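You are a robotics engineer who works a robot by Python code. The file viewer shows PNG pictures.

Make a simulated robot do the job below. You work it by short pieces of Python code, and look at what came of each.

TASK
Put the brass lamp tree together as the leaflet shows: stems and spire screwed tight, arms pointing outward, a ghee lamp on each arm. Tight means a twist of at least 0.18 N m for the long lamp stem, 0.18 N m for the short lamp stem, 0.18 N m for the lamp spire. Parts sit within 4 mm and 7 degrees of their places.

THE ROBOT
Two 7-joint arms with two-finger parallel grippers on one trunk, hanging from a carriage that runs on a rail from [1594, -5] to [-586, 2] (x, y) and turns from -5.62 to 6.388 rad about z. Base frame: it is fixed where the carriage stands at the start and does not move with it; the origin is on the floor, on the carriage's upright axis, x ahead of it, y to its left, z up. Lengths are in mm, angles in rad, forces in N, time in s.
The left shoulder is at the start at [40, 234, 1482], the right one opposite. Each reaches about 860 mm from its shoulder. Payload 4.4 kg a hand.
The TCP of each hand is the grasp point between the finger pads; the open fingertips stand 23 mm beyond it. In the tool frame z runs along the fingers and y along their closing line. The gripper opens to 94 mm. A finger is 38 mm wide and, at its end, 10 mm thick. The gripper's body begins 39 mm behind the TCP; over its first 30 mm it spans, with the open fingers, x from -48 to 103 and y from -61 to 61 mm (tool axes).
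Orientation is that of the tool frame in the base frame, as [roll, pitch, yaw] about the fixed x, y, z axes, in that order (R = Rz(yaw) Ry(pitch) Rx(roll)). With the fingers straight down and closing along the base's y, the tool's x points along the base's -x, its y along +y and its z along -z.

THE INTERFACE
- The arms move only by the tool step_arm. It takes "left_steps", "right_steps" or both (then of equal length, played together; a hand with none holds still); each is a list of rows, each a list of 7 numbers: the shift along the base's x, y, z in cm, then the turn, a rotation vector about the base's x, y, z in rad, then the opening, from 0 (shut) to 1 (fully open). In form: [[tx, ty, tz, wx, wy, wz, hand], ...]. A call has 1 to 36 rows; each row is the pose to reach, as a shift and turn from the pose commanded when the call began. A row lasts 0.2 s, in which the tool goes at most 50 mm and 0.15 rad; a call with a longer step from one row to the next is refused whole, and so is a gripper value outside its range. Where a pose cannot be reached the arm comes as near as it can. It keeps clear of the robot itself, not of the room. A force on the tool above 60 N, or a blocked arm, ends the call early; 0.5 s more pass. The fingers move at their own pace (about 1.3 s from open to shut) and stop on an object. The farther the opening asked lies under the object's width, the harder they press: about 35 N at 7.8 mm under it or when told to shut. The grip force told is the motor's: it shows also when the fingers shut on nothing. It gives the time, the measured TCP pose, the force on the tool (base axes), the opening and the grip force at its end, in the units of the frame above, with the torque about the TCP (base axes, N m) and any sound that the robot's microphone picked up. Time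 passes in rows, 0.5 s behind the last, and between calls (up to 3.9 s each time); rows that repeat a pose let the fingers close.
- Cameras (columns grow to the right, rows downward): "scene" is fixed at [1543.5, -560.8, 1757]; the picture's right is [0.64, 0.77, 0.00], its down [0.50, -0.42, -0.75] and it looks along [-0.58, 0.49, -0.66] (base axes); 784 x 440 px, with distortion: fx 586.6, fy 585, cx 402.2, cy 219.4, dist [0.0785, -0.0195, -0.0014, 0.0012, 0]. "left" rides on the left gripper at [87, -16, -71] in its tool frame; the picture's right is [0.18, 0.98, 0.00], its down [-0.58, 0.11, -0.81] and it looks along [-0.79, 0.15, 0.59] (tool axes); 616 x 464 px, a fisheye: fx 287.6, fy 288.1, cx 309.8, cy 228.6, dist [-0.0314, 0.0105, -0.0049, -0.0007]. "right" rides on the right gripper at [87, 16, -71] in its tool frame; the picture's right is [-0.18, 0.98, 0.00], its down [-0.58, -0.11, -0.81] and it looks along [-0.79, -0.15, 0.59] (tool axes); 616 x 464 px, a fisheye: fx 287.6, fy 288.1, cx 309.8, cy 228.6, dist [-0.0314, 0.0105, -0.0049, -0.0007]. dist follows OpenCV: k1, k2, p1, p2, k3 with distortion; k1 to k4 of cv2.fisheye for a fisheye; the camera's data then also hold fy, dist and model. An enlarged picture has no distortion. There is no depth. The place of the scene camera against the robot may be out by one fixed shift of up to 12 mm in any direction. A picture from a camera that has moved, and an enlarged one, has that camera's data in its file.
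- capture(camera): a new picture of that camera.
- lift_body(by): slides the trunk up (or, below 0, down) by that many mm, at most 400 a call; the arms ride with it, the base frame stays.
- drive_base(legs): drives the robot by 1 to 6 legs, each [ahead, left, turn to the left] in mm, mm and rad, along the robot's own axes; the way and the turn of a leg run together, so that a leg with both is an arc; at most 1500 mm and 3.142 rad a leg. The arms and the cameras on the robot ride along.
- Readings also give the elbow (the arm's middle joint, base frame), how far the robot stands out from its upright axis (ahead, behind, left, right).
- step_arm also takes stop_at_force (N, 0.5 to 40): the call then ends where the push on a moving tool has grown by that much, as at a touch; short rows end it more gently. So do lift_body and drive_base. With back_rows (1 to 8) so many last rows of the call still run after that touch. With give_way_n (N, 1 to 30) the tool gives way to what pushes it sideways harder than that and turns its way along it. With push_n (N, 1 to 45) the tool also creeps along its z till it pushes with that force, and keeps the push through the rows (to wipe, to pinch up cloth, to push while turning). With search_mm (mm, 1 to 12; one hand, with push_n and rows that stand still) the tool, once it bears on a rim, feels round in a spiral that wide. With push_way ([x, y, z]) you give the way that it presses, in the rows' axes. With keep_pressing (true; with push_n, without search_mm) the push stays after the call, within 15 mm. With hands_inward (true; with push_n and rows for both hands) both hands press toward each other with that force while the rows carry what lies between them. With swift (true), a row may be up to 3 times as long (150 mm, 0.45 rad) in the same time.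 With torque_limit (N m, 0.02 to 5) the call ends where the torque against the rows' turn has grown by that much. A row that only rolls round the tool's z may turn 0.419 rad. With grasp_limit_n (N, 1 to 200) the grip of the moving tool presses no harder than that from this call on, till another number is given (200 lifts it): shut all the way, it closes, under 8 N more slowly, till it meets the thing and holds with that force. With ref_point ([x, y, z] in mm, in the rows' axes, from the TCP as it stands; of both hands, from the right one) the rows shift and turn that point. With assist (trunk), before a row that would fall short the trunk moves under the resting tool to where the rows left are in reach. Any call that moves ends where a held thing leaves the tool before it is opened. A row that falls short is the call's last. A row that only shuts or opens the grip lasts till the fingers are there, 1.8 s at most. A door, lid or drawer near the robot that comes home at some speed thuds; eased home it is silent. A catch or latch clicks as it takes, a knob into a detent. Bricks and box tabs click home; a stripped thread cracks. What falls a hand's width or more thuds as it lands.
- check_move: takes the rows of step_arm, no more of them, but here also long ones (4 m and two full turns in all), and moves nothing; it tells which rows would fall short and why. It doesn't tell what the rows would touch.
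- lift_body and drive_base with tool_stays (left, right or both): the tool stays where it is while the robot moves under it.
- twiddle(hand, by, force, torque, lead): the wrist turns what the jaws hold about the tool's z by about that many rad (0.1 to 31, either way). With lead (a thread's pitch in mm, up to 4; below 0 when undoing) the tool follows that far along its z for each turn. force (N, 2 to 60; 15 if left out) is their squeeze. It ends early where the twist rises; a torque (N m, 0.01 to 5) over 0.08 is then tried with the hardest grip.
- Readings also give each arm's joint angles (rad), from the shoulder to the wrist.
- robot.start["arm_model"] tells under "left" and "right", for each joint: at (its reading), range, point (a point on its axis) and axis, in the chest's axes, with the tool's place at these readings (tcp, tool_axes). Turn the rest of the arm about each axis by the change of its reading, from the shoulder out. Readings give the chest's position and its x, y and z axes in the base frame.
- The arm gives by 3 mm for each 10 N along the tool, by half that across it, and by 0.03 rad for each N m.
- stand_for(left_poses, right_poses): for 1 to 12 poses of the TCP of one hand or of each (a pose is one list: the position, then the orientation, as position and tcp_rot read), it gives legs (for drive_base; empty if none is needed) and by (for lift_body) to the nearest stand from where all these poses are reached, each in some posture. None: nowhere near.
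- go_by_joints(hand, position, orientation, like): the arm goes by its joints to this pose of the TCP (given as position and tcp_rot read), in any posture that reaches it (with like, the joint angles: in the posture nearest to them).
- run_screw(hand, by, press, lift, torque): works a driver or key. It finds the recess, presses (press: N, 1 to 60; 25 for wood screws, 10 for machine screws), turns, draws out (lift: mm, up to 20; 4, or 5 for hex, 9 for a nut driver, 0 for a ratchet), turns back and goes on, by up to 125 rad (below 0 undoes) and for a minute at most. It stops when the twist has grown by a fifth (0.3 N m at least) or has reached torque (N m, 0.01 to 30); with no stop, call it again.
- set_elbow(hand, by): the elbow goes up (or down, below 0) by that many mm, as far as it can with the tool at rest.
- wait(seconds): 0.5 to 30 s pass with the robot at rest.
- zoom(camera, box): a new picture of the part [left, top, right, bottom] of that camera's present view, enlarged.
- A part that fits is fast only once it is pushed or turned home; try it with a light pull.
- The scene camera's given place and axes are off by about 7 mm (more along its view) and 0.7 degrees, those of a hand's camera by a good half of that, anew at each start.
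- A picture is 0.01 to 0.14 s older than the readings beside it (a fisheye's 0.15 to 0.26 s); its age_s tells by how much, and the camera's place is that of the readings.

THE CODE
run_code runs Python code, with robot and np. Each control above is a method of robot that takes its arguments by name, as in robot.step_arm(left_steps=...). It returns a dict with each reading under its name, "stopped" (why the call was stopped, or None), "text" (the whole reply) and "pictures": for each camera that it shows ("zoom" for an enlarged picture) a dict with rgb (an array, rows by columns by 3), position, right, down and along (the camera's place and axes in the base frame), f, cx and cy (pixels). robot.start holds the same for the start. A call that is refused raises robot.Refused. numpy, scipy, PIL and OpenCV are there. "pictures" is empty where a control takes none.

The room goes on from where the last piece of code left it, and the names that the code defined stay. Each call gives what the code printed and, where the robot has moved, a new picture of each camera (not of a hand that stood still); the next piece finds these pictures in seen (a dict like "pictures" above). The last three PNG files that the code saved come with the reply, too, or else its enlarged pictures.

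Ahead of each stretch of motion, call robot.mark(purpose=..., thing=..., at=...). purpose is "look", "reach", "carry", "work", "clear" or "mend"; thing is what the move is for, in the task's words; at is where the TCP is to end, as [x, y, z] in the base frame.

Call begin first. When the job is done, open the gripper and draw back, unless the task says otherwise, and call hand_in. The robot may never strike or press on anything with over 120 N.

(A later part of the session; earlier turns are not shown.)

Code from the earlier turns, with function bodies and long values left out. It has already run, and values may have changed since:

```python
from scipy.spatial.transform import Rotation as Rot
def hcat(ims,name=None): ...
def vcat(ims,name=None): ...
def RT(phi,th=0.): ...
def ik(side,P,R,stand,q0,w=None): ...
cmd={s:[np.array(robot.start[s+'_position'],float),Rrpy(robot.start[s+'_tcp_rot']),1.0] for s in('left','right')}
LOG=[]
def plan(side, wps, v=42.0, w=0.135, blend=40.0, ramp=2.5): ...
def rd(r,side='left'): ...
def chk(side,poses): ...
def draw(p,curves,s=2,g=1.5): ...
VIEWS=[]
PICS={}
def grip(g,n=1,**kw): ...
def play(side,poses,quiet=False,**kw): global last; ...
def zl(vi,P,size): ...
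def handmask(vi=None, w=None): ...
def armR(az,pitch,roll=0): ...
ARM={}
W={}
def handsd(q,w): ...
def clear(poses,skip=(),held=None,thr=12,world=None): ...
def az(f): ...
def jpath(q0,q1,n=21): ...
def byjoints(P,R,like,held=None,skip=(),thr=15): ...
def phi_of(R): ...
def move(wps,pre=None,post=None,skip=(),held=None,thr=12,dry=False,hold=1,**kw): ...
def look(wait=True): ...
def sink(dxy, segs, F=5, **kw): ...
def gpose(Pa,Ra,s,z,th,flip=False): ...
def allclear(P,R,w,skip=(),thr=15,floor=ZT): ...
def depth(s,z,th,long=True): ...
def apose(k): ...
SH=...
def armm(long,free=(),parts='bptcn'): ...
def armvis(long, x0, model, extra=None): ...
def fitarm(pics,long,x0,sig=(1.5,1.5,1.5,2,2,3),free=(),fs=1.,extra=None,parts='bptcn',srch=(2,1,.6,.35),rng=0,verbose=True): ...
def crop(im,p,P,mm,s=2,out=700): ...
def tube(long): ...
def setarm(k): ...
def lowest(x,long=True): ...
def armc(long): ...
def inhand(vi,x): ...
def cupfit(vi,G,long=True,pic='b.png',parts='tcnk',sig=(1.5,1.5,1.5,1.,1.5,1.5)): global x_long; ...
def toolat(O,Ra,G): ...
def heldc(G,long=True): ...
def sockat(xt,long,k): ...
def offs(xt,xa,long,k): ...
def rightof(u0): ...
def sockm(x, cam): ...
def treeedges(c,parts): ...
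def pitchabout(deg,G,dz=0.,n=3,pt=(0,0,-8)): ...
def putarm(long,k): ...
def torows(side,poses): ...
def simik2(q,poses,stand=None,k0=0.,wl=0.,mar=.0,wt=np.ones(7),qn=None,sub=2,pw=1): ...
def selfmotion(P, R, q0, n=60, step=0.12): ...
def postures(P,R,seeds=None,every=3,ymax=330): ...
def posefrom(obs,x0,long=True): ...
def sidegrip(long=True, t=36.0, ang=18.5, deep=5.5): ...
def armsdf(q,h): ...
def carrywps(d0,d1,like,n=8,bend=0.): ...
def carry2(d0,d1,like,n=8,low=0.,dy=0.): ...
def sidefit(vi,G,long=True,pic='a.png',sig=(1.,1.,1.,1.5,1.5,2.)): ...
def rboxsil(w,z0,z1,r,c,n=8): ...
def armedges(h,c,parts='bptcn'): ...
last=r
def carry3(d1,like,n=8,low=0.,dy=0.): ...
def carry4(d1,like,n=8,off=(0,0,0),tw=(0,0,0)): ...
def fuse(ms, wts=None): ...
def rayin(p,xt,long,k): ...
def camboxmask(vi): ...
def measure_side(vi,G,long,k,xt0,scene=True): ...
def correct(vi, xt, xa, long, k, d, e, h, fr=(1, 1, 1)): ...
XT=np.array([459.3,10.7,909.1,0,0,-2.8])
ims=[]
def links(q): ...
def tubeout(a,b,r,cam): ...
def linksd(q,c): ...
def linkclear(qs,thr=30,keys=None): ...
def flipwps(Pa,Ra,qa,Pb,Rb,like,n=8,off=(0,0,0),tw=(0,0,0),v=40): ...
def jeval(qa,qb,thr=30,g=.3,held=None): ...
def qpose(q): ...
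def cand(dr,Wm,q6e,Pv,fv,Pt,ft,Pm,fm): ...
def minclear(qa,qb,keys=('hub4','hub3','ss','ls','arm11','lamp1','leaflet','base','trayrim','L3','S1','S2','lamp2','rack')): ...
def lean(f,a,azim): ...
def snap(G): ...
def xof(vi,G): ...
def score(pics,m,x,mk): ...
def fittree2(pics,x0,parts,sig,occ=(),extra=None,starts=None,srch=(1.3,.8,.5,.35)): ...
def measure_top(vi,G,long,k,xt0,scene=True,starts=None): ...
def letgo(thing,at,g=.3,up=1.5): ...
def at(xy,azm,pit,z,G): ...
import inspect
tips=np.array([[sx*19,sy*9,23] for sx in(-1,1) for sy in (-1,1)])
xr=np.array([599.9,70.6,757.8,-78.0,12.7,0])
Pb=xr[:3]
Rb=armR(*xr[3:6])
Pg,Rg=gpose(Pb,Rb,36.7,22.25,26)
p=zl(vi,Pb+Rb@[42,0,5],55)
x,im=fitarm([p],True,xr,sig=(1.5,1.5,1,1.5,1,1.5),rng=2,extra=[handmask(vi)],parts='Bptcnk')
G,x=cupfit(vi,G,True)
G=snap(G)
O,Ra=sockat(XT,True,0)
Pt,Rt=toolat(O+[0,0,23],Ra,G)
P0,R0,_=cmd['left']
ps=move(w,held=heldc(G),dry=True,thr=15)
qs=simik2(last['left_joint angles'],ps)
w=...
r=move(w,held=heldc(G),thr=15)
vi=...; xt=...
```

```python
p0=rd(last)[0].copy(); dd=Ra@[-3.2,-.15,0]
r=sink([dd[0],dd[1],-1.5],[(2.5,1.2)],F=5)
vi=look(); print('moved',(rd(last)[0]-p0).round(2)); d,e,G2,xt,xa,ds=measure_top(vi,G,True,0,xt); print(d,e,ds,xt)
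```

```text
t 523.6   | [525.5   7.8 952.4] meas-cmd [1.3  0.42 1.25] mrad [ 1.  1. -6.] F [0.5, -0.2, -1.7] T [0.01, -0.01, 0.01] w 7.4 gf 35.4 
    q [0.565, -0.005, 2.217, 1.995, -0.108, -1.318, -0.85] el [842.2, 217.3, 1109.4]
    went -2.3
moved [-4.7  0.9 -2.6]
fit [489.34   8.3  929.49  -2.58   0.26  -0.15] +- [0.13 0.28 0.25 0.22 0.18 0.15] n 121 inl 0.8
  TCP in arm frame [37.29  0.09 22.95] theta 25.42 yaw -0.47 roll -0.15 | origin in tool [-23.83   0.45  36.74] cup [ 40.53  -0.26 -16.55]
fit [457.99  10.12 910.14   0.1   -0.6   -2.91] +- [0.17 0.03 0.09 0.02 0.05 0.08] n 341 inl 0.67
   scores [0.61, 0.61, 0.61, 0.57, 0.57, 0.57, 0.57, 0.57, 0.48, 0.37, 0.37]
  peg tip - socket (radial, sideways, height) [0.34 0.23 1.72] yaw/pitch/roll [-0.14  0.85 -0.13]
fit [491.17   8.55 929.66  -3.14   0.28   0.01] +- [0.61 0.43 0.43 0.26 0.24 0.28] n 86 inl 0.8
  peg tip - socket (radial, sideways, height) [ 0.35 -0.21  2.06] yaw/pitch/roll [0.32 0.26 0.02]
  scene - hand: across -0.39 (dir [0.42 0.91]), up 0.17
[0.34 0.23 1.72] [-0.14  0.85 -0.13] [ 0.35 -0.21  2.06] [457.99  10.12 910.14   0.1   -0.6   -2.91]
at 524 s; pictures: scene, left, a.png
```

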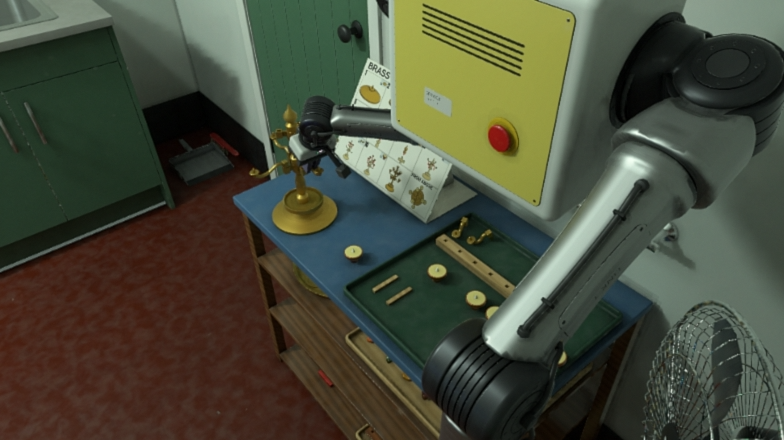

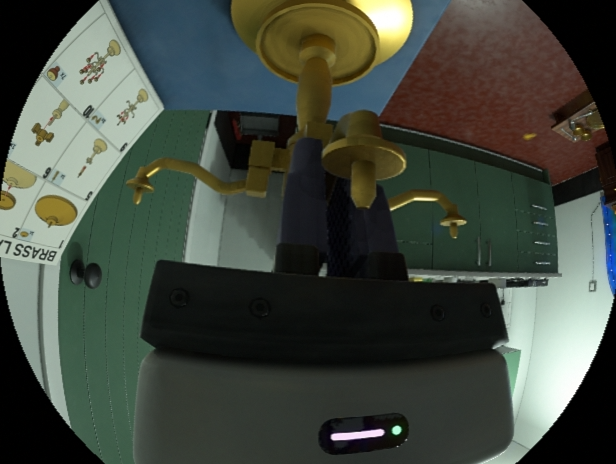

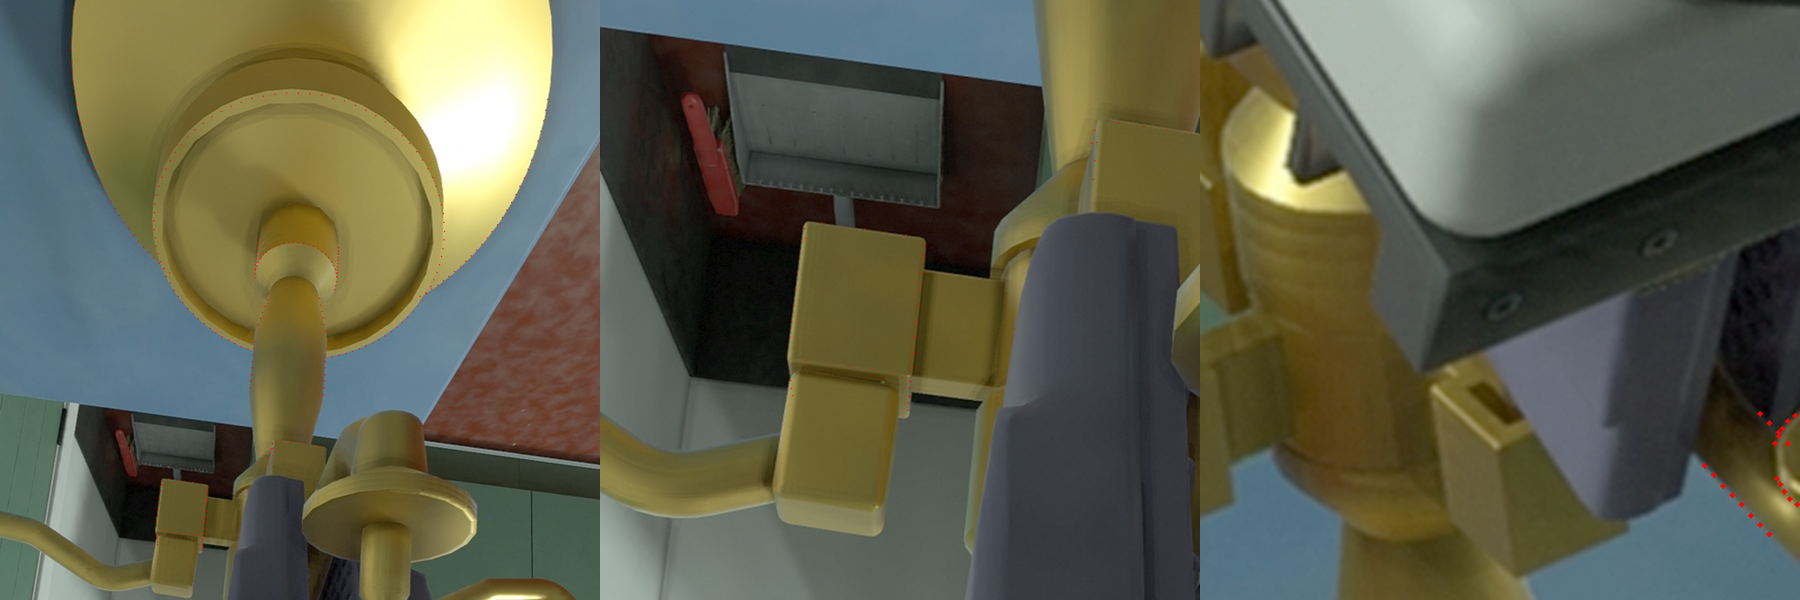

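```python
robot.mark(purpose='work',thing='long lamp arm',at=[526,8,933])
r=sink([-.2,0,-.5],[(4,.9),(17,1.5)],F=7)
vi=look(); d,e,G2,xt,xa,ds=measure_top(vi,G,True,0,xt); print(d,e,ds,xt)
```

```text
t 528.5 STOP: stopped in row 18 (left hand): the force on the tool changed by as much as was asked; the commanded pose now lies on the row's line, as far along as the tool got | [525.7   6.  934. ] meas-cmd [ 1.66 -1.38 -0.02] mrad [ 2.  3. -6.] F [-0.4, 0.2, 1.3] T [0.0, 0.02, -0.04] w 7.4 gf 34.9 
    q [0.55, -0.014, 2.224, 1.943, -0.089, -1.269, -0.845] el [844.9, 211.5, 1106.8]
    went -18.1
fit [488.05   7.65 911.81  -2.61   0.33  -0.13] +- [0.13 0.27 0.25 0.22 0.17 0.15] n 121 inl 0.8
  TCP in arm frame [37.29  0.08 22.96] theta 25.43 yaw -0.45 roll -0.20 | origin in tool [-23.81   0.45  36.75] cup [ 40.54  -0.26 -16.54]
fit [456.69   9.67 910.03   0.17  -0.68  -2.88] +- [0.21 0.04 0.1  0.02 0.07 0.2 ] n 316 inl 0.7
   scores [0.63, 0.63, 0.57, 0.57, 0.57, 0.57, 0.57, 0.56, 0.52, 0.49, 0.37]
  peg tip - socket (radial, sideways, height) [  0.14  -0.03 -15.88] yaw/pitch/roll [-0.18  1.   -0.13]
fit [490.68   8.56 912.04  -3.14   0.37   0.09] +- [0.61 0.41 0.43 0.25 0.24 0.27] n 86 inl 0.77
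  peg tip - socket (radial, sideways, height) [ -0.71  -0.63 -15.55] yaw/pitch/roll [-0.82  0.35  0.1 ]
  scene - hand: across -0.92 (dir [0.44 0.9 ]), up 0.56
[  0.14  -0.03 -15.88] [-0.18  1.   -0.13] [ -0.71  -0.63 -15.55] [456.69   9.67 910.03   0.17  -0.68  -2.88]
at 529 s; pictures: scene, left, a.png
```

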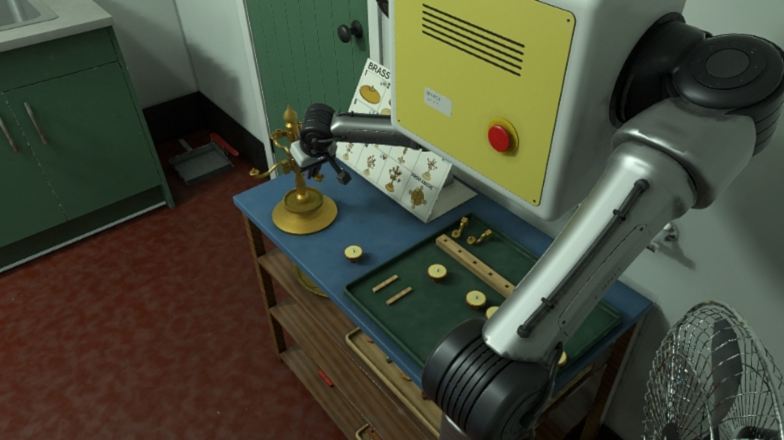

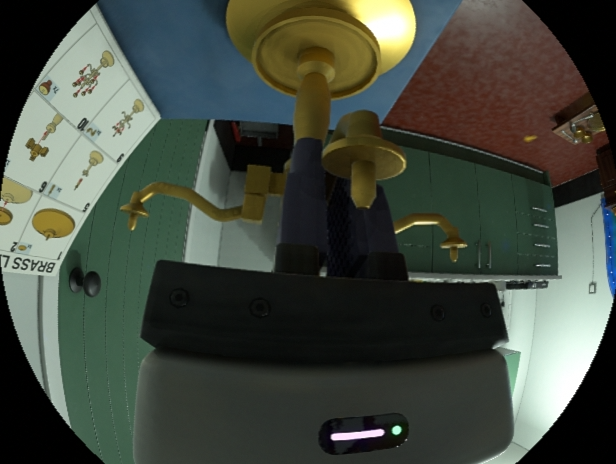

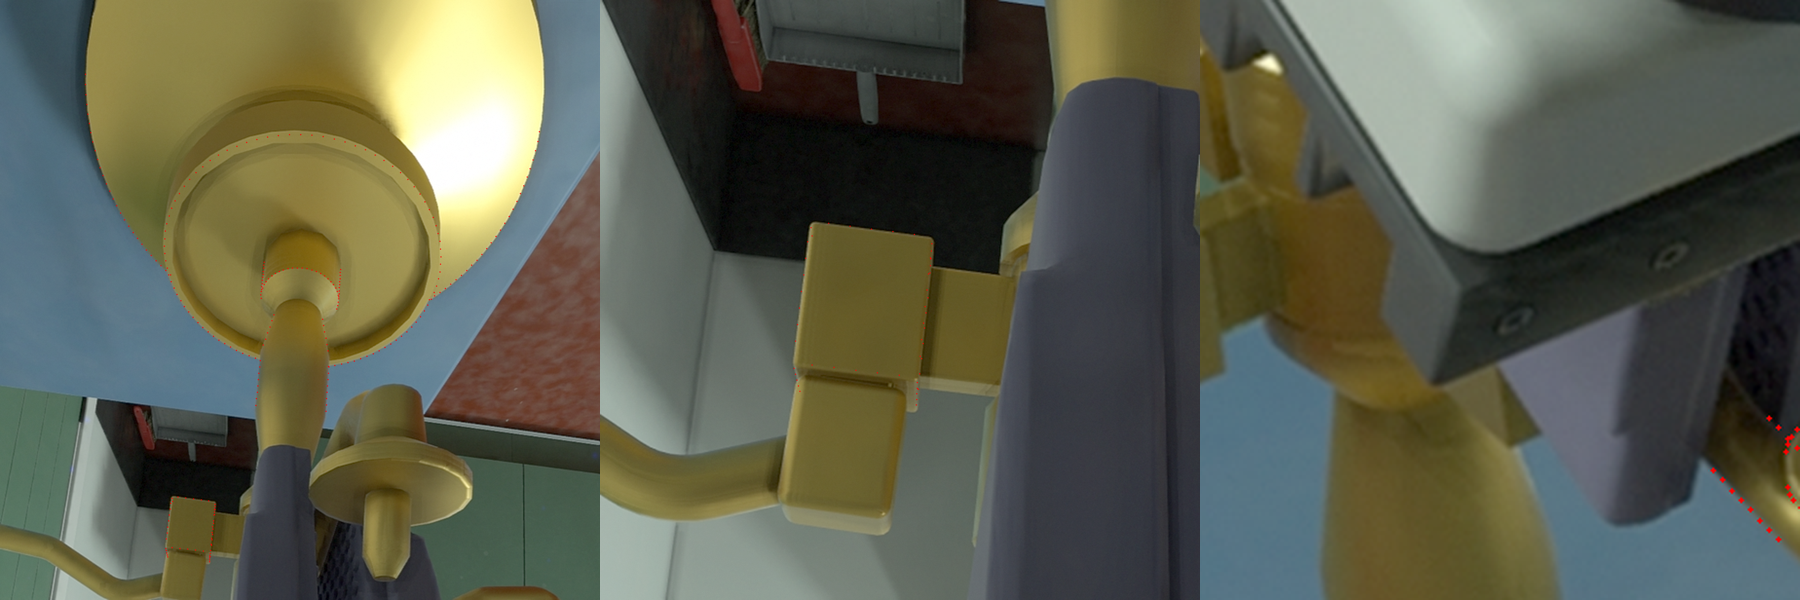

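```python
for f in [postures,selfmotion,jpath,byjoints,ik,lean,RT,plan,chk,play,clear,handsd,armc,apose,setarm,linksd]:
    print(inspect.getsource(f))
print(SH[False]); print(ARM); print({k:len(v) for k,v in PICS.items()})
for L in LOG[-95:]: print(round(L['t']),np.round(L['left_position']).astype(int),round(phi_of(Rot.from_euler('xyz',L['left_tcp_rot']).as_matrix())),np.round(L['left_joint angles'],2),round(L['left_elbow'][1]))
```

```text
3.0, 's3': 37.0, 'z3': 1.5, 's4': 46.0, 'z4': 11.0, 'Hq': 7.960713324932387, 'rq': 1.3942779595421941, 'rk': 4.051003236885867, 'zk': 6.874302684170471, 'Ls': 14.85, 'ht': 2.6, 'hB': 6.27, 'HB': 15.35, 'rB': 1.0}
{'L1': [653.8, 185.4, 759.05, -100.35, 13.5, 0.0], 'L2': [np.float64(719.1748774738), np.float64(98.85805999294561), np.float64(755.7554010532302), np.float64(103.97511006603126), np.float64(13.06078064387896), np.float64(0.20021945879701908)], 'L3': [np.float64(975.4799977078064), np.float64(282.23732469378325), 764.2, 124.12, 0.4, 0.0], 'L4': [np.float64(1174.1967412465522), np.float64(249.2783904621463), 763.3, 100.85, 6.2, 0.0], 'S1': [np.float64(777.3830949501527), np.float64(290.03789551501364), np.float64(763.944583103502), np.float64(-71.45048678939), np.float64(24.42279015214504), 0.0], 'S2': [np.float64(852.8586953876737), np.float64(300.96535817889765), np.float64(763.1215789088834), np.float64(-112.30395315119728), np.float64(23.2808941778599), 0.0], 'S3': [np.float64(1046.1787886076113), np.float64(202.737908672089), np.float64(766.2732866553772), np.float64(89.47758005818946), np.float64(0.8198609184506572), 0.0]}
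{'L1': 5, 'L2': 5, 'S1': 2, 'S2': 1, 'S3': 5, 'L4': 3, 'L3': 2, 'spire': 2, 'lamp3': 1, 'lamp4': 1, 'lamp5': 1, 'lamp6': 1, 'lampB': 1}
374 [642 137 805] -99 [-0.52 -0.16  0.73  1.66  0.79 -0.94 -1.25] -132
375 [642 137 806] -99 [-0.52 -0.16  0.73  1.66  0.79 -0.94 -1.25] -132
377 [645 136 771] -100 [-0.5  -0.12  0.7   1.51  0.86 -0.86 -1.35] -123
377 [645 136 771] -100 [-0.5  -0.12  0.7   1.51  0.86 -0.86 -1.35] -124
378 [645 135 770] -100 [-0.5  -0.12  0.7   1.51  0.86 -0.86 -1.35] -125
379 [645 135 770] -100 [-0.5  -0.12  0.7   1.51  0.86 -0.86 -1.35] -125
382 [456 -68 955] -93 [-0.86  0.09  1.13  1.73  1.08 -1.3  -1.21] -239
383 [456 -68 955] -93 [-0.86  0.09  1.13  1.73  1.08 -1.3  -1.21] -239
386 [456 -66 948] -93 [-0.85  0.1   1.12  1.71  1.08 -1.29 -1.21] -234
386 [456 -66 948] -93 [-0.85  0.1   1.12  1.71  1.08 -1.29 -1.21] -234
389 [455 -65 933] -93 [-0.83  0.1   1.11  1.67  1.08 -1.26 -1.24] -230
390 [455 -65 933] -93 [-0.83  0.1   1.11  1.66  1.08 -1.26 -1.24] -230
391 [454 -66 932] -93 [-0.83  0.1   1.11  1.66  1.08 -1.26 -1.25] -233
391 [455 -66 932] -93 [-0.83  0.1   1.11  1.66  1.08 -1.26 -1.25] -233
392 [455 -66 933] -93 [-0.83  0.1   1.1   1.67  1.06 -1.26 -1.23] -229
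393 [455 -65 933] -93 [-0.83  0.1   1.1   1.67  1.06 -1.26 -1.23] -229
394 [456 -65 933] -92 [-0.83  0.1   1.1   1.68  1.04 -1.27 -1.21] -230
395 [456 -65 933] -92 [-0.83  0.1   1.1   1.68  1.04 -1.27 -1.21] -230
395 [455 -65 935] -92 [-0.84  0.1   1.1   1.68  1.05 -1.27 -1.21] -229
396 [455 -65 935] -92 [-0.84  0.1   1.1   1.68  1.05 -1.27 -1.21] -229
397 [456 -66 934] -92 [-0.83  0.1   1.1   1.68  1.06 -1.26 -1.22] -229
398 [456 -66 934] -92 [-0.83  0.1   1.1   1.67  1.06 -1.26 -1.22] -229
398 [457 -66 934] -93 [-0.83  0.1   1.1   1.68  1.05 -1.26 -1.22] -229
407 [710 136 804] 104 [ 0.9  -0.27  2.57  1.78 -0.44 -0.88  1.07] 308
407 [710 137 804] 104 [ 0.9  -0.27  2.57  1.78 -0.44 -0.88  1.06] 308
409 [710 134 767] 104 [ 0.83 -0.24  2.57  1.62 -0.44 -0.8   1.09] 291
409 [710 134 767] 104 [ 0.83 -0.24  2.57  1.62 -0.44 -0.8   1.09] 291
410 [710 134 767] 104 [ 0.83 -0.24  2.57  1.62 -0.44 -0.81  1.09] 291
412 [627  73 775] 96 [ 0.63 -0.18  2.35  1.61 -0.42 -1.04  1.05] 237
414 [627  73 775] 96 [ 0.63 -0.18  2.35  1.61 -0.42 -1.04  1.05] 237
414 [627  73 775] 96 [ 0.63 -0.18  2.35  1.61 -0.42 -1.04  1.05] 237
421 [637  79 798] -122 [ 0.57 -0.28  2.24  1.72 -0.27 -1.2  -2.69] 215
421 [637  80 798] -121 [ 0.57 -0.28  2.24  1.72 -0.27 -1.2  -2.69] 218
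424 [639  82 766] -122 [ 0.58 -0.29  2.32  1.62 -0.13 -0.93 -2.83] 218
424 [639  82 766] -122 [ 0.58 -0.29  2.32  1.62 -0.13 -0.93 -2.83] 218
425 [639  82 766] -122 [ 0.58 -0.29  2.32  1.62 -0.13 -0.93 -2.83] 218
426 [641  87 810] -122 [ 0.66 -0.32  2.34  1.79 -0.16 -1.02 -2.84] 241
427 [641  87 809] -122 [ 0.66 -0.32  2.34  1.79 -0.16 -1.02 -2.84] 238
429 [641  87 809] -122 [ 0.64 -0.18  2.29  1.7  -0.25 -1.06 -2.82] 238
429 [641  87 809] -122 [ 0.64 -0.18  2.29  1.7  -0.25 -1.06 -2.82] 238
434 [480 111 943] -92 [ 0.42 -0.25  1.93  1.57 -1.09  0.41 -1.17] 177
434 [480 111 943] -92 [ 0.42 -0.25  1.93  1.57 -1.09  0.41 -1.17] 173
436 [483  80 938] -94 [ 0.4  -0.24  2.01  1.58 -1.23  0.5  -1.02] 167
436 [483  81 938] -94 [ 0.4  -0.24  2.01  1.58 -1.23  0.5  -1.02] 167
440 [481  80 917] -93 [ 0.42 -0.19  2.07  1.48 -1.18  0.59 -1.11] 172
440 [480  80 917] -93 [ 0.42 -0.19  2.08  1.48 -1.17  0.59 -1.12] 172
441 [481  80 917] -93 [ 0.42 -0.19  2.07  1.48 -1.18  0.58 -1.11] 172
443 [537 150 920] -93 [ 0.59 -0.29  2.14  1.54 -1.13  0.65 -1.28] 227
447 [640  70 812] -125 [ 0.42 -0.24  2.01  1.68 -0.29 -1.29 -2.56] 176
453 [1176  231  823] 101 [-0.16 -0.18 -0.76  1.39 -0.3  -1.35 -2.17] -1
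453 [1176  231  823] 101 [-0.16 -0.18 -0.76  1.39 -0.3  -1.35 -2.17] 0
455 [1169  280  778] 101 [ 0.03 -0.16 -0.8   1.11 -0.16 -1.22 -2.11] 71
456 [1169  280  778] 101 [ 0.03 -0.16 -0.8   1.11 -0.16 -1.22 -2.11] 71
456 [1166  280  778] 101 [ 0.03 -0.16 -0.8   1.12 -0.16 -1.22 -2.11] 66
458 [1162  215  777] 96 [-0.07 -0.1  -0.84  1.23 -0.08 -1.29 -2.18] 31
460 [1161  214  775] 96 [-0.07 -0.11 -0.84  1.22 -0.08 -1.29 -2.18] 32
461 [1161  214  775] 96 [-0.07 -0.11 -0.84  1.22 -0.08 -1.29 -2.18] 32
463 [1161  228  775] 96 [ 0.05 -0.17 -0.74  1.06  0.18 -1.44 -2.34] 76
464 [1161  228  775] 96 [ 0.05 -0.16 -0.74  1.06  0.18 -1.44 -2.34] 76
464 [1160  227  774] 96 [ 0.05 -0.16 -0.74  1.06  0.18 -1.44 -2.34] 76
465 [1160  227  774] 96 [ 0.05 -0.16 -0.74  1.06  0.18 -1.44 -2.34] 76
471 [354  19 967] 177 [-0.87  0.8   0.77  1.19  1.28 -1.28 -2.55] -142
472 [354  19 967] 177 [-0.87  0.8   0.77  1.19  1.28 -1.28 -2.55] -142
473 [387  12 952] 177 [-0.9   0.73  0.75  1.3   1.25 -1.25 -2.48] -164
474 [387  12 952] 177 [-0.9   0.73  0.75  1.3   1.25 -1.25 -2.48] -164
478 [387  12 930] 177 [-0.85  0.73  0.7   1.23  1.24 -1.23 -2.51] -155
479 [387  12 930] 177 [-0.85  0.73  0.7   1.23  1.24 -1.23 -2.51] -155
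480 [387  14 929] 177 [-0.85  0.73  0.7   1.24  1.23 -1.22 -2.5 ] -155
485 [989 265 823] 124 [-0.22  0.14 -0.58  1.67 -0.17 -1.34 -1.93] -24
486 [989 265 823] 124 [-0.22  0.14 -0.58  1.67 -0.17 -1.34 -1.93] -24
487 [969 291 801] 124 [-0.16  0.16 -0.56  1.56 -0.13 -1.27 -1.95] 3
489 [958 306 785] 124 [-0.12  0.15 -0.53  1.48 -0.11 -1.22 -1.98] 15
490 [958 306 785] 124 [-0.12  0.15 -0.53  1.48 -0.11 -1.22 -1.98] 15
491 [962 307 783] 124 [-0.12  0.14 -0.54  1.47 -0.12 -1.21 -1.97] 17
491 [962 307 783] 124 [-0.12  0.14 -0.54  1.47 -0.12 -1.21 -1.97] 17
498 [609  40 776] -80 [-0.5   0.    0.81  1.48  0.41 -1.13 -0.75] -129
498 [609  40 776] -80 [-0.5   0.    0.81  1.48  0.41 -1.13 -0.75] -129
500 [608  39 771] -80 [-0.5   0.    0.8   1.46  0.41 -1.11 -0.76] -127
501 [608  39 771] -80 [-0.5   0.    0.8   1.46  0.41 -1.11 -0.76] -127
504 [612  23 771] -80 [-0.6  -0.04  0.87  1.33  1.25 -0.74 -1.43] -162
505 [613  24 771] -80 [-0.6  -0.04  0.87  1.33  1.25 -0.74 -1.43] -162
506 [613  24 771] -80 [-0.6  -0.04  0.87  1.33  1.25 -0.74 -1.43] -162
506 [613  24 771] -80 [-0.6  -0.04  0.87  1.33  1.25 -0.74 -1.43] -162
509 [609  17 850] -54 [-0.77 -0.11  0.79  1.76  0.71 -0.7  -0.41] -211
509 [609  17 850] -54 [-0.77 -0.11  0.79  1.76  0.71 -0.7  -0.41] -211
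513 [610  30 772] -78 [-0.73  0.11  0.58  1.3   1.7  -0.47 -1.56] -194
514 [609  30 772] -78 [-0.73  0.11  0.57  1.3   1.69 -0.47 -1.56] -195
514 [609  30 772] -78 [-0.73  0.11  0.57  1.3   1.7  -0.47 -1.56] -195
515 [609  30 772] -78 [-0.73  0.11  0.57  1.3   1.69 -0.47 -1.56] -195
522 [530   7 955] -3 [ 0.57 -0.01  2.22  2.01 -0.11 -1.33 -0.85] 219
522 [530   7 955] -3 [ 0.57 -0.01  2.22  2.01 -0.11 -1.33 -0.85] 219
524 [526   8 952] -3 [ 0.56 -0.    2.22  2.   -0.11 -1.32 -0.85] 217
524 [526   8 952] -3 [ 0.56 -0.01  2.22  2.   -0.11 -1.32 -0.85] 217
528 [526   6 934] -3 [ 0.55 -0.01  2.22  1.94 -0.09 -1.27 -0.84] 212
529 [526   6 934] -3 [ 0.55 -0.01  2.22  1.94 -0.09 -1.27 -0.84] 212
at 529 s; pictures: none, as the robot has not moved
```

```python
for k in ('S1','S2','S3'): print(k,[(p['position'].round(),round(p['f'])) for p in PICS[k]])
print(SH[False])
ims=[]
for k in('S3','S1','S2'):
    for p in PICS[k]:
        m=armm(False,(),'Bptcnk'); x=np.array(ARM[k],float); Pp=m(x,p['position'])[0]; mk=armvis(False,x,m,None)
        ims.append(crop(draw(p,[Pp[mk(Pp,p)]],2),p,x[:3]+armR(*x[3:6])@[25,0,5],45,out=480))
vcat([hcat(ims[:4]),hcat(ims[4:])]).save('a.png')
```

```text
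Traceback (most recent call last):
  File "code216", line 1, in <module>
    for k in ('S1','S2','S3'): print(k,[(p['position'].round(),round(p['f'])) for p in PICS[k]])
                                         ~^^^^^^^^^^^^
TypeError: tuple indices must be integers or slices, not str
at 529 s; pictures: none, as the robot has not moved
```

```python
print([type(t) for t in PICS['S1'][0]])
def pic(t): return [u for u in t if isinstance(u,dict)][0]
for k in ('S1','S2','S3'): print(k,[(pic(p)['position'].round(),round(pic(p)['f'])) for p in PICS[k]])
print(SH[False])
ims=[]
for k in('S3','S1','S2'):
    for t in PICS[k]:
        p=pic(t); m=armm(False,(),'Bptcnk'); x=np.array(ARM[k],float); Pp=m(x,p['position'])[0]; mk=armvis(False,x,m,None)
        ims.append(crop(draw(p,[Pp[mk(Pp,p)]],2),p,x[:3]+armR(*x[3:6])@[25,0,5],45,out=480))
vcat([hcat(ims[:4]),hcat(ims[4:])]).save('a.png')
```

```text
[<class 'int'>, <class 'dict'>]
S1 [(array([ 864.,   20., 1021.]), 1503), (array([920.,  87., 896.]), 1151)]
S2 [(array([ 864.,   20., 1021.]), 1503)]
S3 [(array([ 864.,   20., 1021.]), 755), (array([1112.,  204.,  833.]), 456), (array([920.,  87., 896.]), 992), (array([1141.,  304.,  898.]), 319), (array([932., 310., 906.]), 1219)]
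{'hb': 6.15, 'Hb': 15.2, 'hp': 4.0, 'Lp': 17.25, 'S': 47.0, 'Zc': 20.656961543861673, 'rc': 10.5, 'tc': 2.022265586370705, 'rt': 3.97, 'rp': 3.0, 'Hp': 10.903493692356792, 's0': 5.0, 'z0': 9.4, 's1': 13.0, 'z1': 13.0, 's2': 26.0, 'z2': 3.0, 's3': 37.0, 'z3': 1.5, 's4': 46.0, 'z4': 11.0, 'Hq': 7.960713324932387, 'rq': 1.3942779595421941, 'rk': 4.051003236885867, 'zk': 6.874302684170471, 'Ls': 14.85, 'ht': 2.6, 'hB': 6.27, 'HB': 15.35, 'rB': 1.0}
at 529 s; pictures: a.png
```

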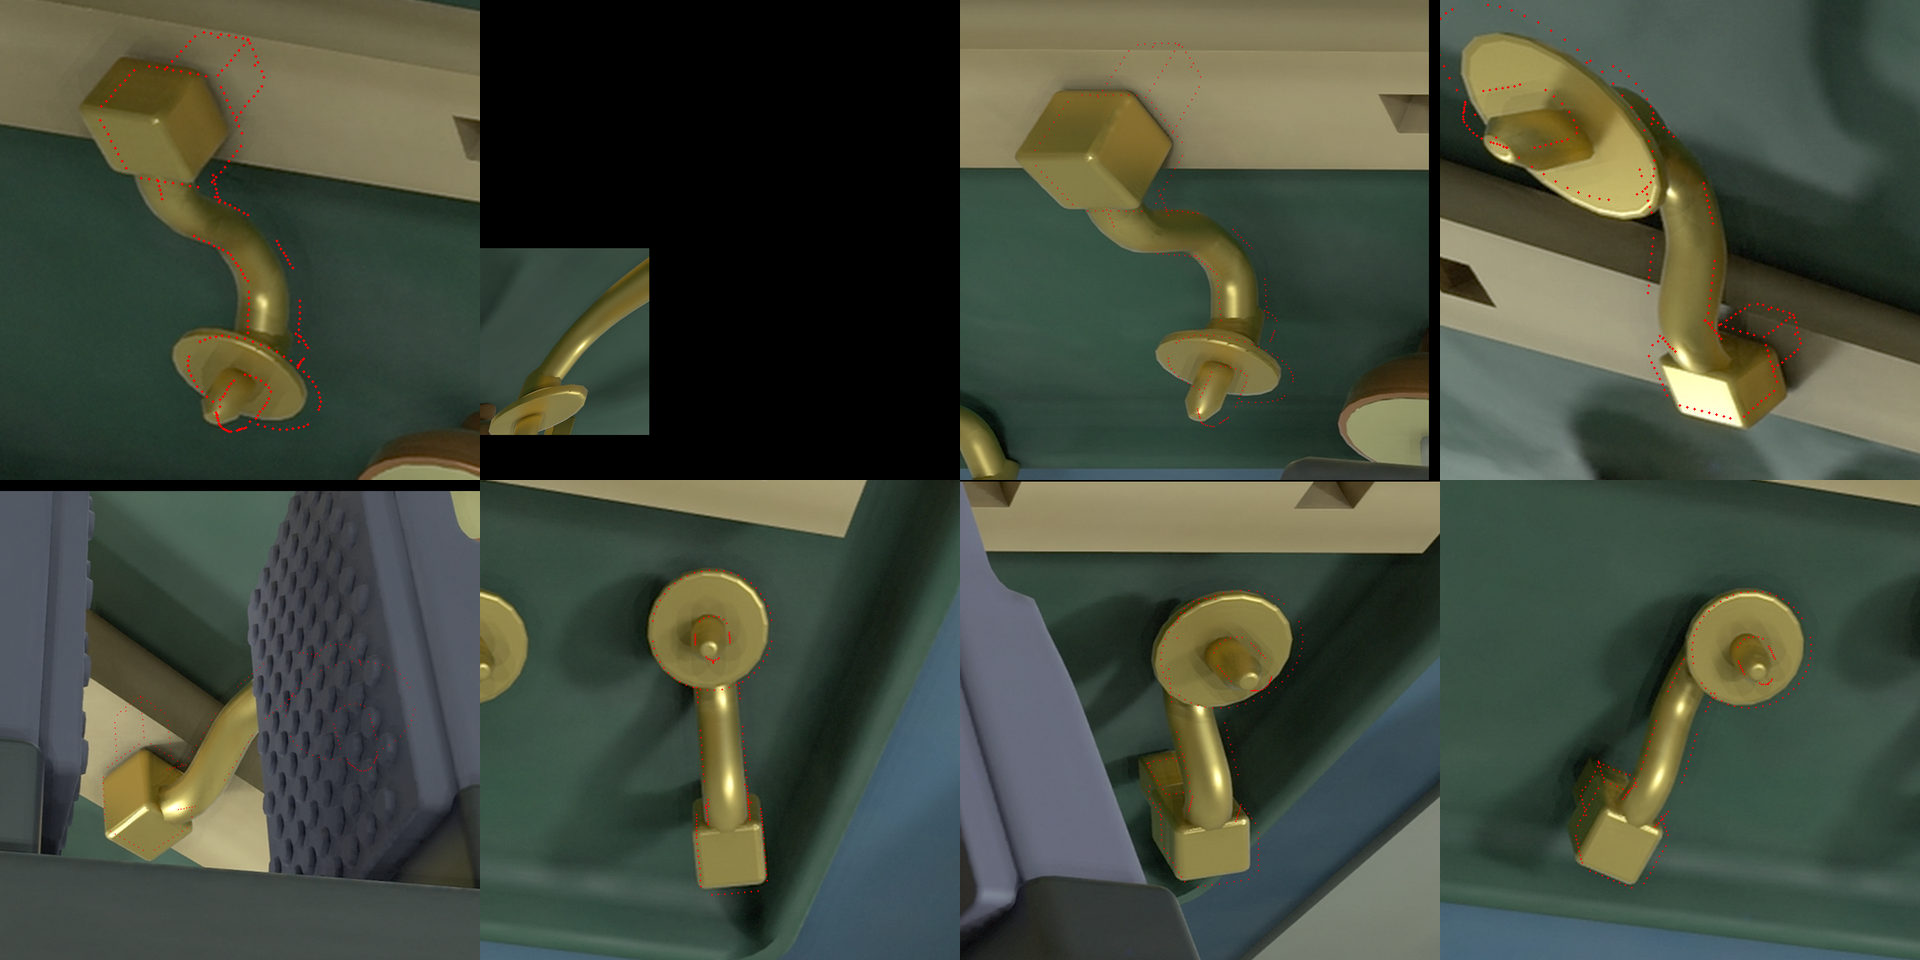

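```python
free=('S','s1','z1','s2','z2','s3','z3','s4','z4'); ims=[]; SH0s=dict(SH[False])
SH[False].update(S=46.5,s1=13.5,z1=15.,s2=26,z2=3.2,s3=37.5,z3=.8,s4=44,z4=6.6)
fits=[]
for i,x0 in((2,[1048,204,766,90,.5,0]),(0,[1048,204,768,90,.5,0]),(3,[1047,202,766,90,.5,0])):
    p=pic(PICS['S3'][i]); x,im=fitarm([p],False,x0,sig=(3,3,3,1,.7,.5),rng=4,parts='Btcnk',srch=(2,1,.6),verbose=False)
    x,im=fitarm([p],False,x[:6],sig=(2,2,2,1,.7,.5),free=free,fs=1.2,parts='Btcnk',srch=(1.5,1,.6,.35)); fits.append(x)
    ims.append(crop(im[0],p,x[:3]+armR(*x[3:6])@[25,0,10],38,out=640))
hcat(ims).save('a.png')
```

```text
fit [1047.58  201.25  766.97   88.72    2.49    0.12   46.82   11.62   14.69   26.12    3.07   37.57    1.52   44.12    6.43] +- [0.29 0.27 0.27 0.27 0.24 0.23 0.24 0.25 0.2  0.5  0.28 0.55 0.21 1.   0.76] n 205 inl 0.81
fit [1047.99  201.1   767.28   89.2     2.01   -0.31   46.52   12.52   14.51   25.41    3.01   37.48    1.28   43.96    6.64] +- [0.61 0.61 0.81 0.32 0.41 0.34 0.29 0.45 0.39 0.66 0.46 0.73 0.38 0.99 0.87] n 210 inl 0.88
fit [1047.48  200.78  766.23   90.15    1.44   -0.51   46.27   12.1    14.68   25.61    2.89   37.04    1.42   43.73    6.93] +- [0.31 0.35 0.4  0.29 0.32 0.29 0.32 0.42 0.33 0.75 0.47 0.65 0.44 0.96 0.82] n 190 inl 0.89
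at 529 s; pictures: a.png
```

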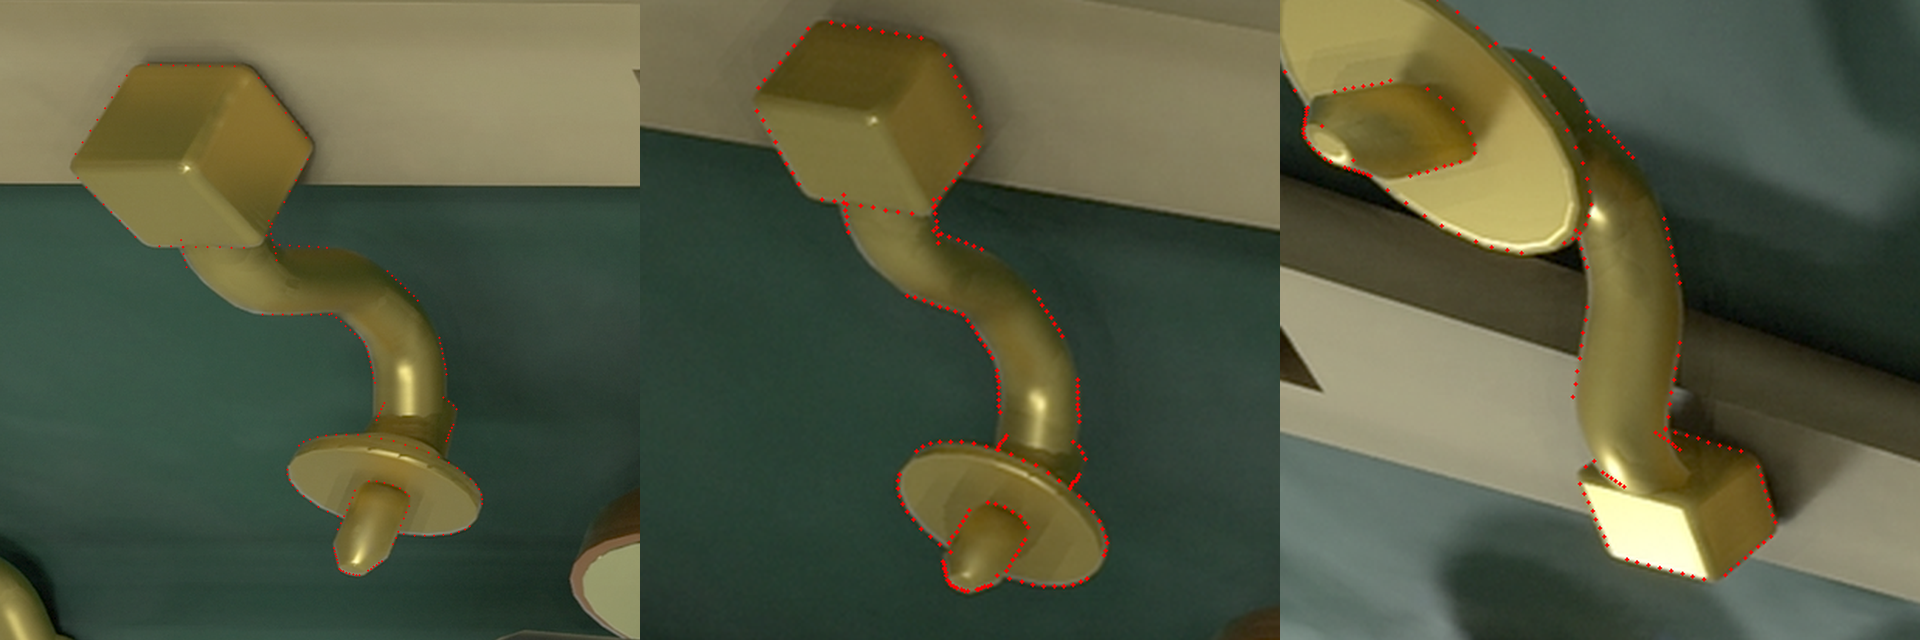

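```python
SH[False].update(S=46.5,s1=11.8,z1=14.9,s2=25.5,z2=3.0,s3=37.5,z3=1.0,s4=44.2,z4=6.6)
print(tube(False))
for k in('S1','S2'):
    for t in PICS[k]:
        p=pic(t); x,im=fitarm([p],False,ARM[k],sig=(3,3,.7,2,1,1),rng=3,parts='Bptcnk'); print(k,lowest(x,False))
for pit in(23,24,25,26): print(pit,lowest([0,0,763,0,pit,0],False))
ARM['S3']=[1047.6,201.1,765.9,89.5,1.5,0]
putarm(True,0)
print(W['spire'][:,2].max(), [ (round(z),round(np.hypot(*(W['spire'][abs(W['spire'][:,2]-z)<2][:,:2]-XT[:2]).T).max(),1)) for z in range(1012,1070,6) if (abs(W['spire'][:,2]-z)<2).any()])
O,Ra=sockat(XT,False,0); print(O)
for flip in(False,True):
  for th in(-24,-15,-8,0,8,15):
    for (st,zt) in((5,3),(9,3)):
        # st,zt: middle of the tips' edge in the arm frame
        R_=RT(0,th); s,_,z=np.array([st,0,zt])-R_[:,2]*23
        P_,R_=gpose(O,Ra,s,z,th,flip); print(flip,th,st,round(s,1),round(z,1),allclear(P_,R_,24,thr=12)[1])
```

```text
[[ 5.   9.4]
 [11.8 14.9]
 [25.5  3. ]
 [37.5  1. ]
 [44.2  6.6]
 [46.5 18. ]]
fit [778.09 288.7  763.58 -70.7   23.89   0.52] +- [0.22 0.63 0.6  0.14 0.32 0.25] n 178 inl 0.72
S1 (np.float64(746.53), np.float64(745.34))
fit [779.64 288.73 763.14 -71.24  22.01   0.9 ] +- [0.31 0.45 0.32 0.11 0.12 0.23] n 201 inl 0.57
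S1 (np.float64(745.94), np.float64(746.04))
fit [ 854.45  299.97  762.94 -112.42   23.47    0.8 ] +- [0.06 0.5  0.45 0.17 0.18 0.32] n 195 inl 0.72
S2 (np.float64(745.84), np.float64(744.95))
23 (np.float64(745.9), np.float64(745.3))
24 (np.float64(745.98), np.float64(744.69))
25 (np.float64(746.05), np.float64(744.09))
26 (np.float64(746.14), np.float64(743.49))
1069.3 [(1012, np.float64(15.1)), (1018, np.float64(15.1)), (1024, np.float64(10.5)), (1030, np.float64(13.6)), (1036, np.float64(17.1)), (1042, np.float64(17.1)), (1048, np.float64(12.3)), (1054, np.float64(9.0)), (1060, np.float64(5.1)), (1066, np.float64(3.8))]
[ 490.23    8.62 1002.1 ]
False -24 5 -4.4 24.0 [('spire', 'body', -11.5), ('spire', 'finger', -3.8), ('hub3', 'finger', 4.6), ('spire', 'box', 9.6), ('ss', 'finger', 10.7)]
False -24 9 -0.4 24.0 [('spire', 'body', -13.1), ('spire', 'finger', -3.2), ('hub3', 'finger', 4.7), ('spire', 'box', 6.3)]
False -15 5 -1.0 25.2 [('spire', 'body', -9.0), ('spire', 'finger', -2.1), ('hub3', 'finger', 4.7), ('spire', 'box', 4.7)]
False -15 9 3.0 25.2 [('spire', 'body', -8.1), ('spire', 'finger', -0.7), ('spire', 'box', 1.0), ('hub3', 'finger', 4.7)]
False -8 5 1.8 25.8 [('spire', 'body', -3.5), ('spire', 'box', -0.7), ('spire', 'finger', -0.4), ('hub3', 'finger', 4.7)]
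False -8 9 5.8 25.8 [('spire', 'box', -1.2), ('spire', 'body', 0.1), ('spire', 'finger', 2.0), ('hub3', 'finger', 4.7)]
False 0 5 5.0 26.0 [('spire', 'finger', 3.2), ('spire', 'box', 3.8), ('hub3', 'finger', 5.0), ('spire', 'body', 5.2)]
False 0 9 9.0 26.0 [('spire', 'box', 3.8), ('hub3', 'finger', 5.0), ('spire', 'finger', 6.3), ('spire', 'body', 9.2)]
False 8 5 8.2 25.8 [('hub3', 'finger', 5.0), ('spire', 'finger', 6.0), ('spire', 'box', 9.0)]
False 8 9 12.2 25.8 [('hub3', 'finger', 5.1), ('spire', 'finger', 9.3), ('spire', 'box', 9.5)]
False 15 5 11.0 25.2 [('hub3', 'finger', 4.9), ('spire', 'finger', 6.4)]
False 15 9 15.0 25.2 [('hub3', 'finger', 5.1), ('spire', 'finger', 9.7)]
True -24 5 -4.4 24.0 [('spire', 'body', -11.5), ('spire', 'finger', -3.8), ('hub3', 'finger', 4.6), ('ss', 'finger', 10.7)]
True -24 9 -0.4 24.0 [('spire', 'body', -13.1), ('spire', 'finger', -3.2), ('hub3', 'finger', 4.7)]
True -15 5 -1.0 25.2 [('spire', 'body', -9.0), ('spire', 'finger', -2.1), ('hub3', 'finger', 4.7)]
True -15 9 3.0 25.2 [('spire', 'body', -8.1), ('spire', 'finger', -0.7), ('hub3', 'finger', 4.7)]
True -8 5 1.8 25.8 [('spire', 'body', -3.5), ('spire', 'finger', -0.4), ('hub3', 'finger', 4.7)]
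True -8 9 5.8 25.8 [('spire', 'body', 0.1), ('spire', 'finger', 2.0), ('hub3', 'finger', 4.7)]
True 0 5 5.0 26.0 [('spire', 'finger', 3.2), ('hub3', 'finger', 5.0), ('spire', 'body', 5.2)]
True 0 9 9.0 26.0 [('hub3', 'finger', 5.0), ('spire', 'finger', 6.3), ('spire', 'body', 9.2)]
True 8 5 8.2 25.8 [('hub3', 'finger', 5.0), ('spire', 'finger', 6.0)]
True 8 9 12.2 25.8 [('hub3', 'finger', 5.1), ('spire', 'finger', 9.3)]
True 15 5 11.0 25.2 [('hub3', 'finger', 4.9), ('spire', 'finger', 6.4)]
True 15 9 15.0 25.2 [('hub3', 'finger', 5.1), ('spire', 'finger', 9.7)]
at 529 s; pictures: none, as the robot has not moved
```

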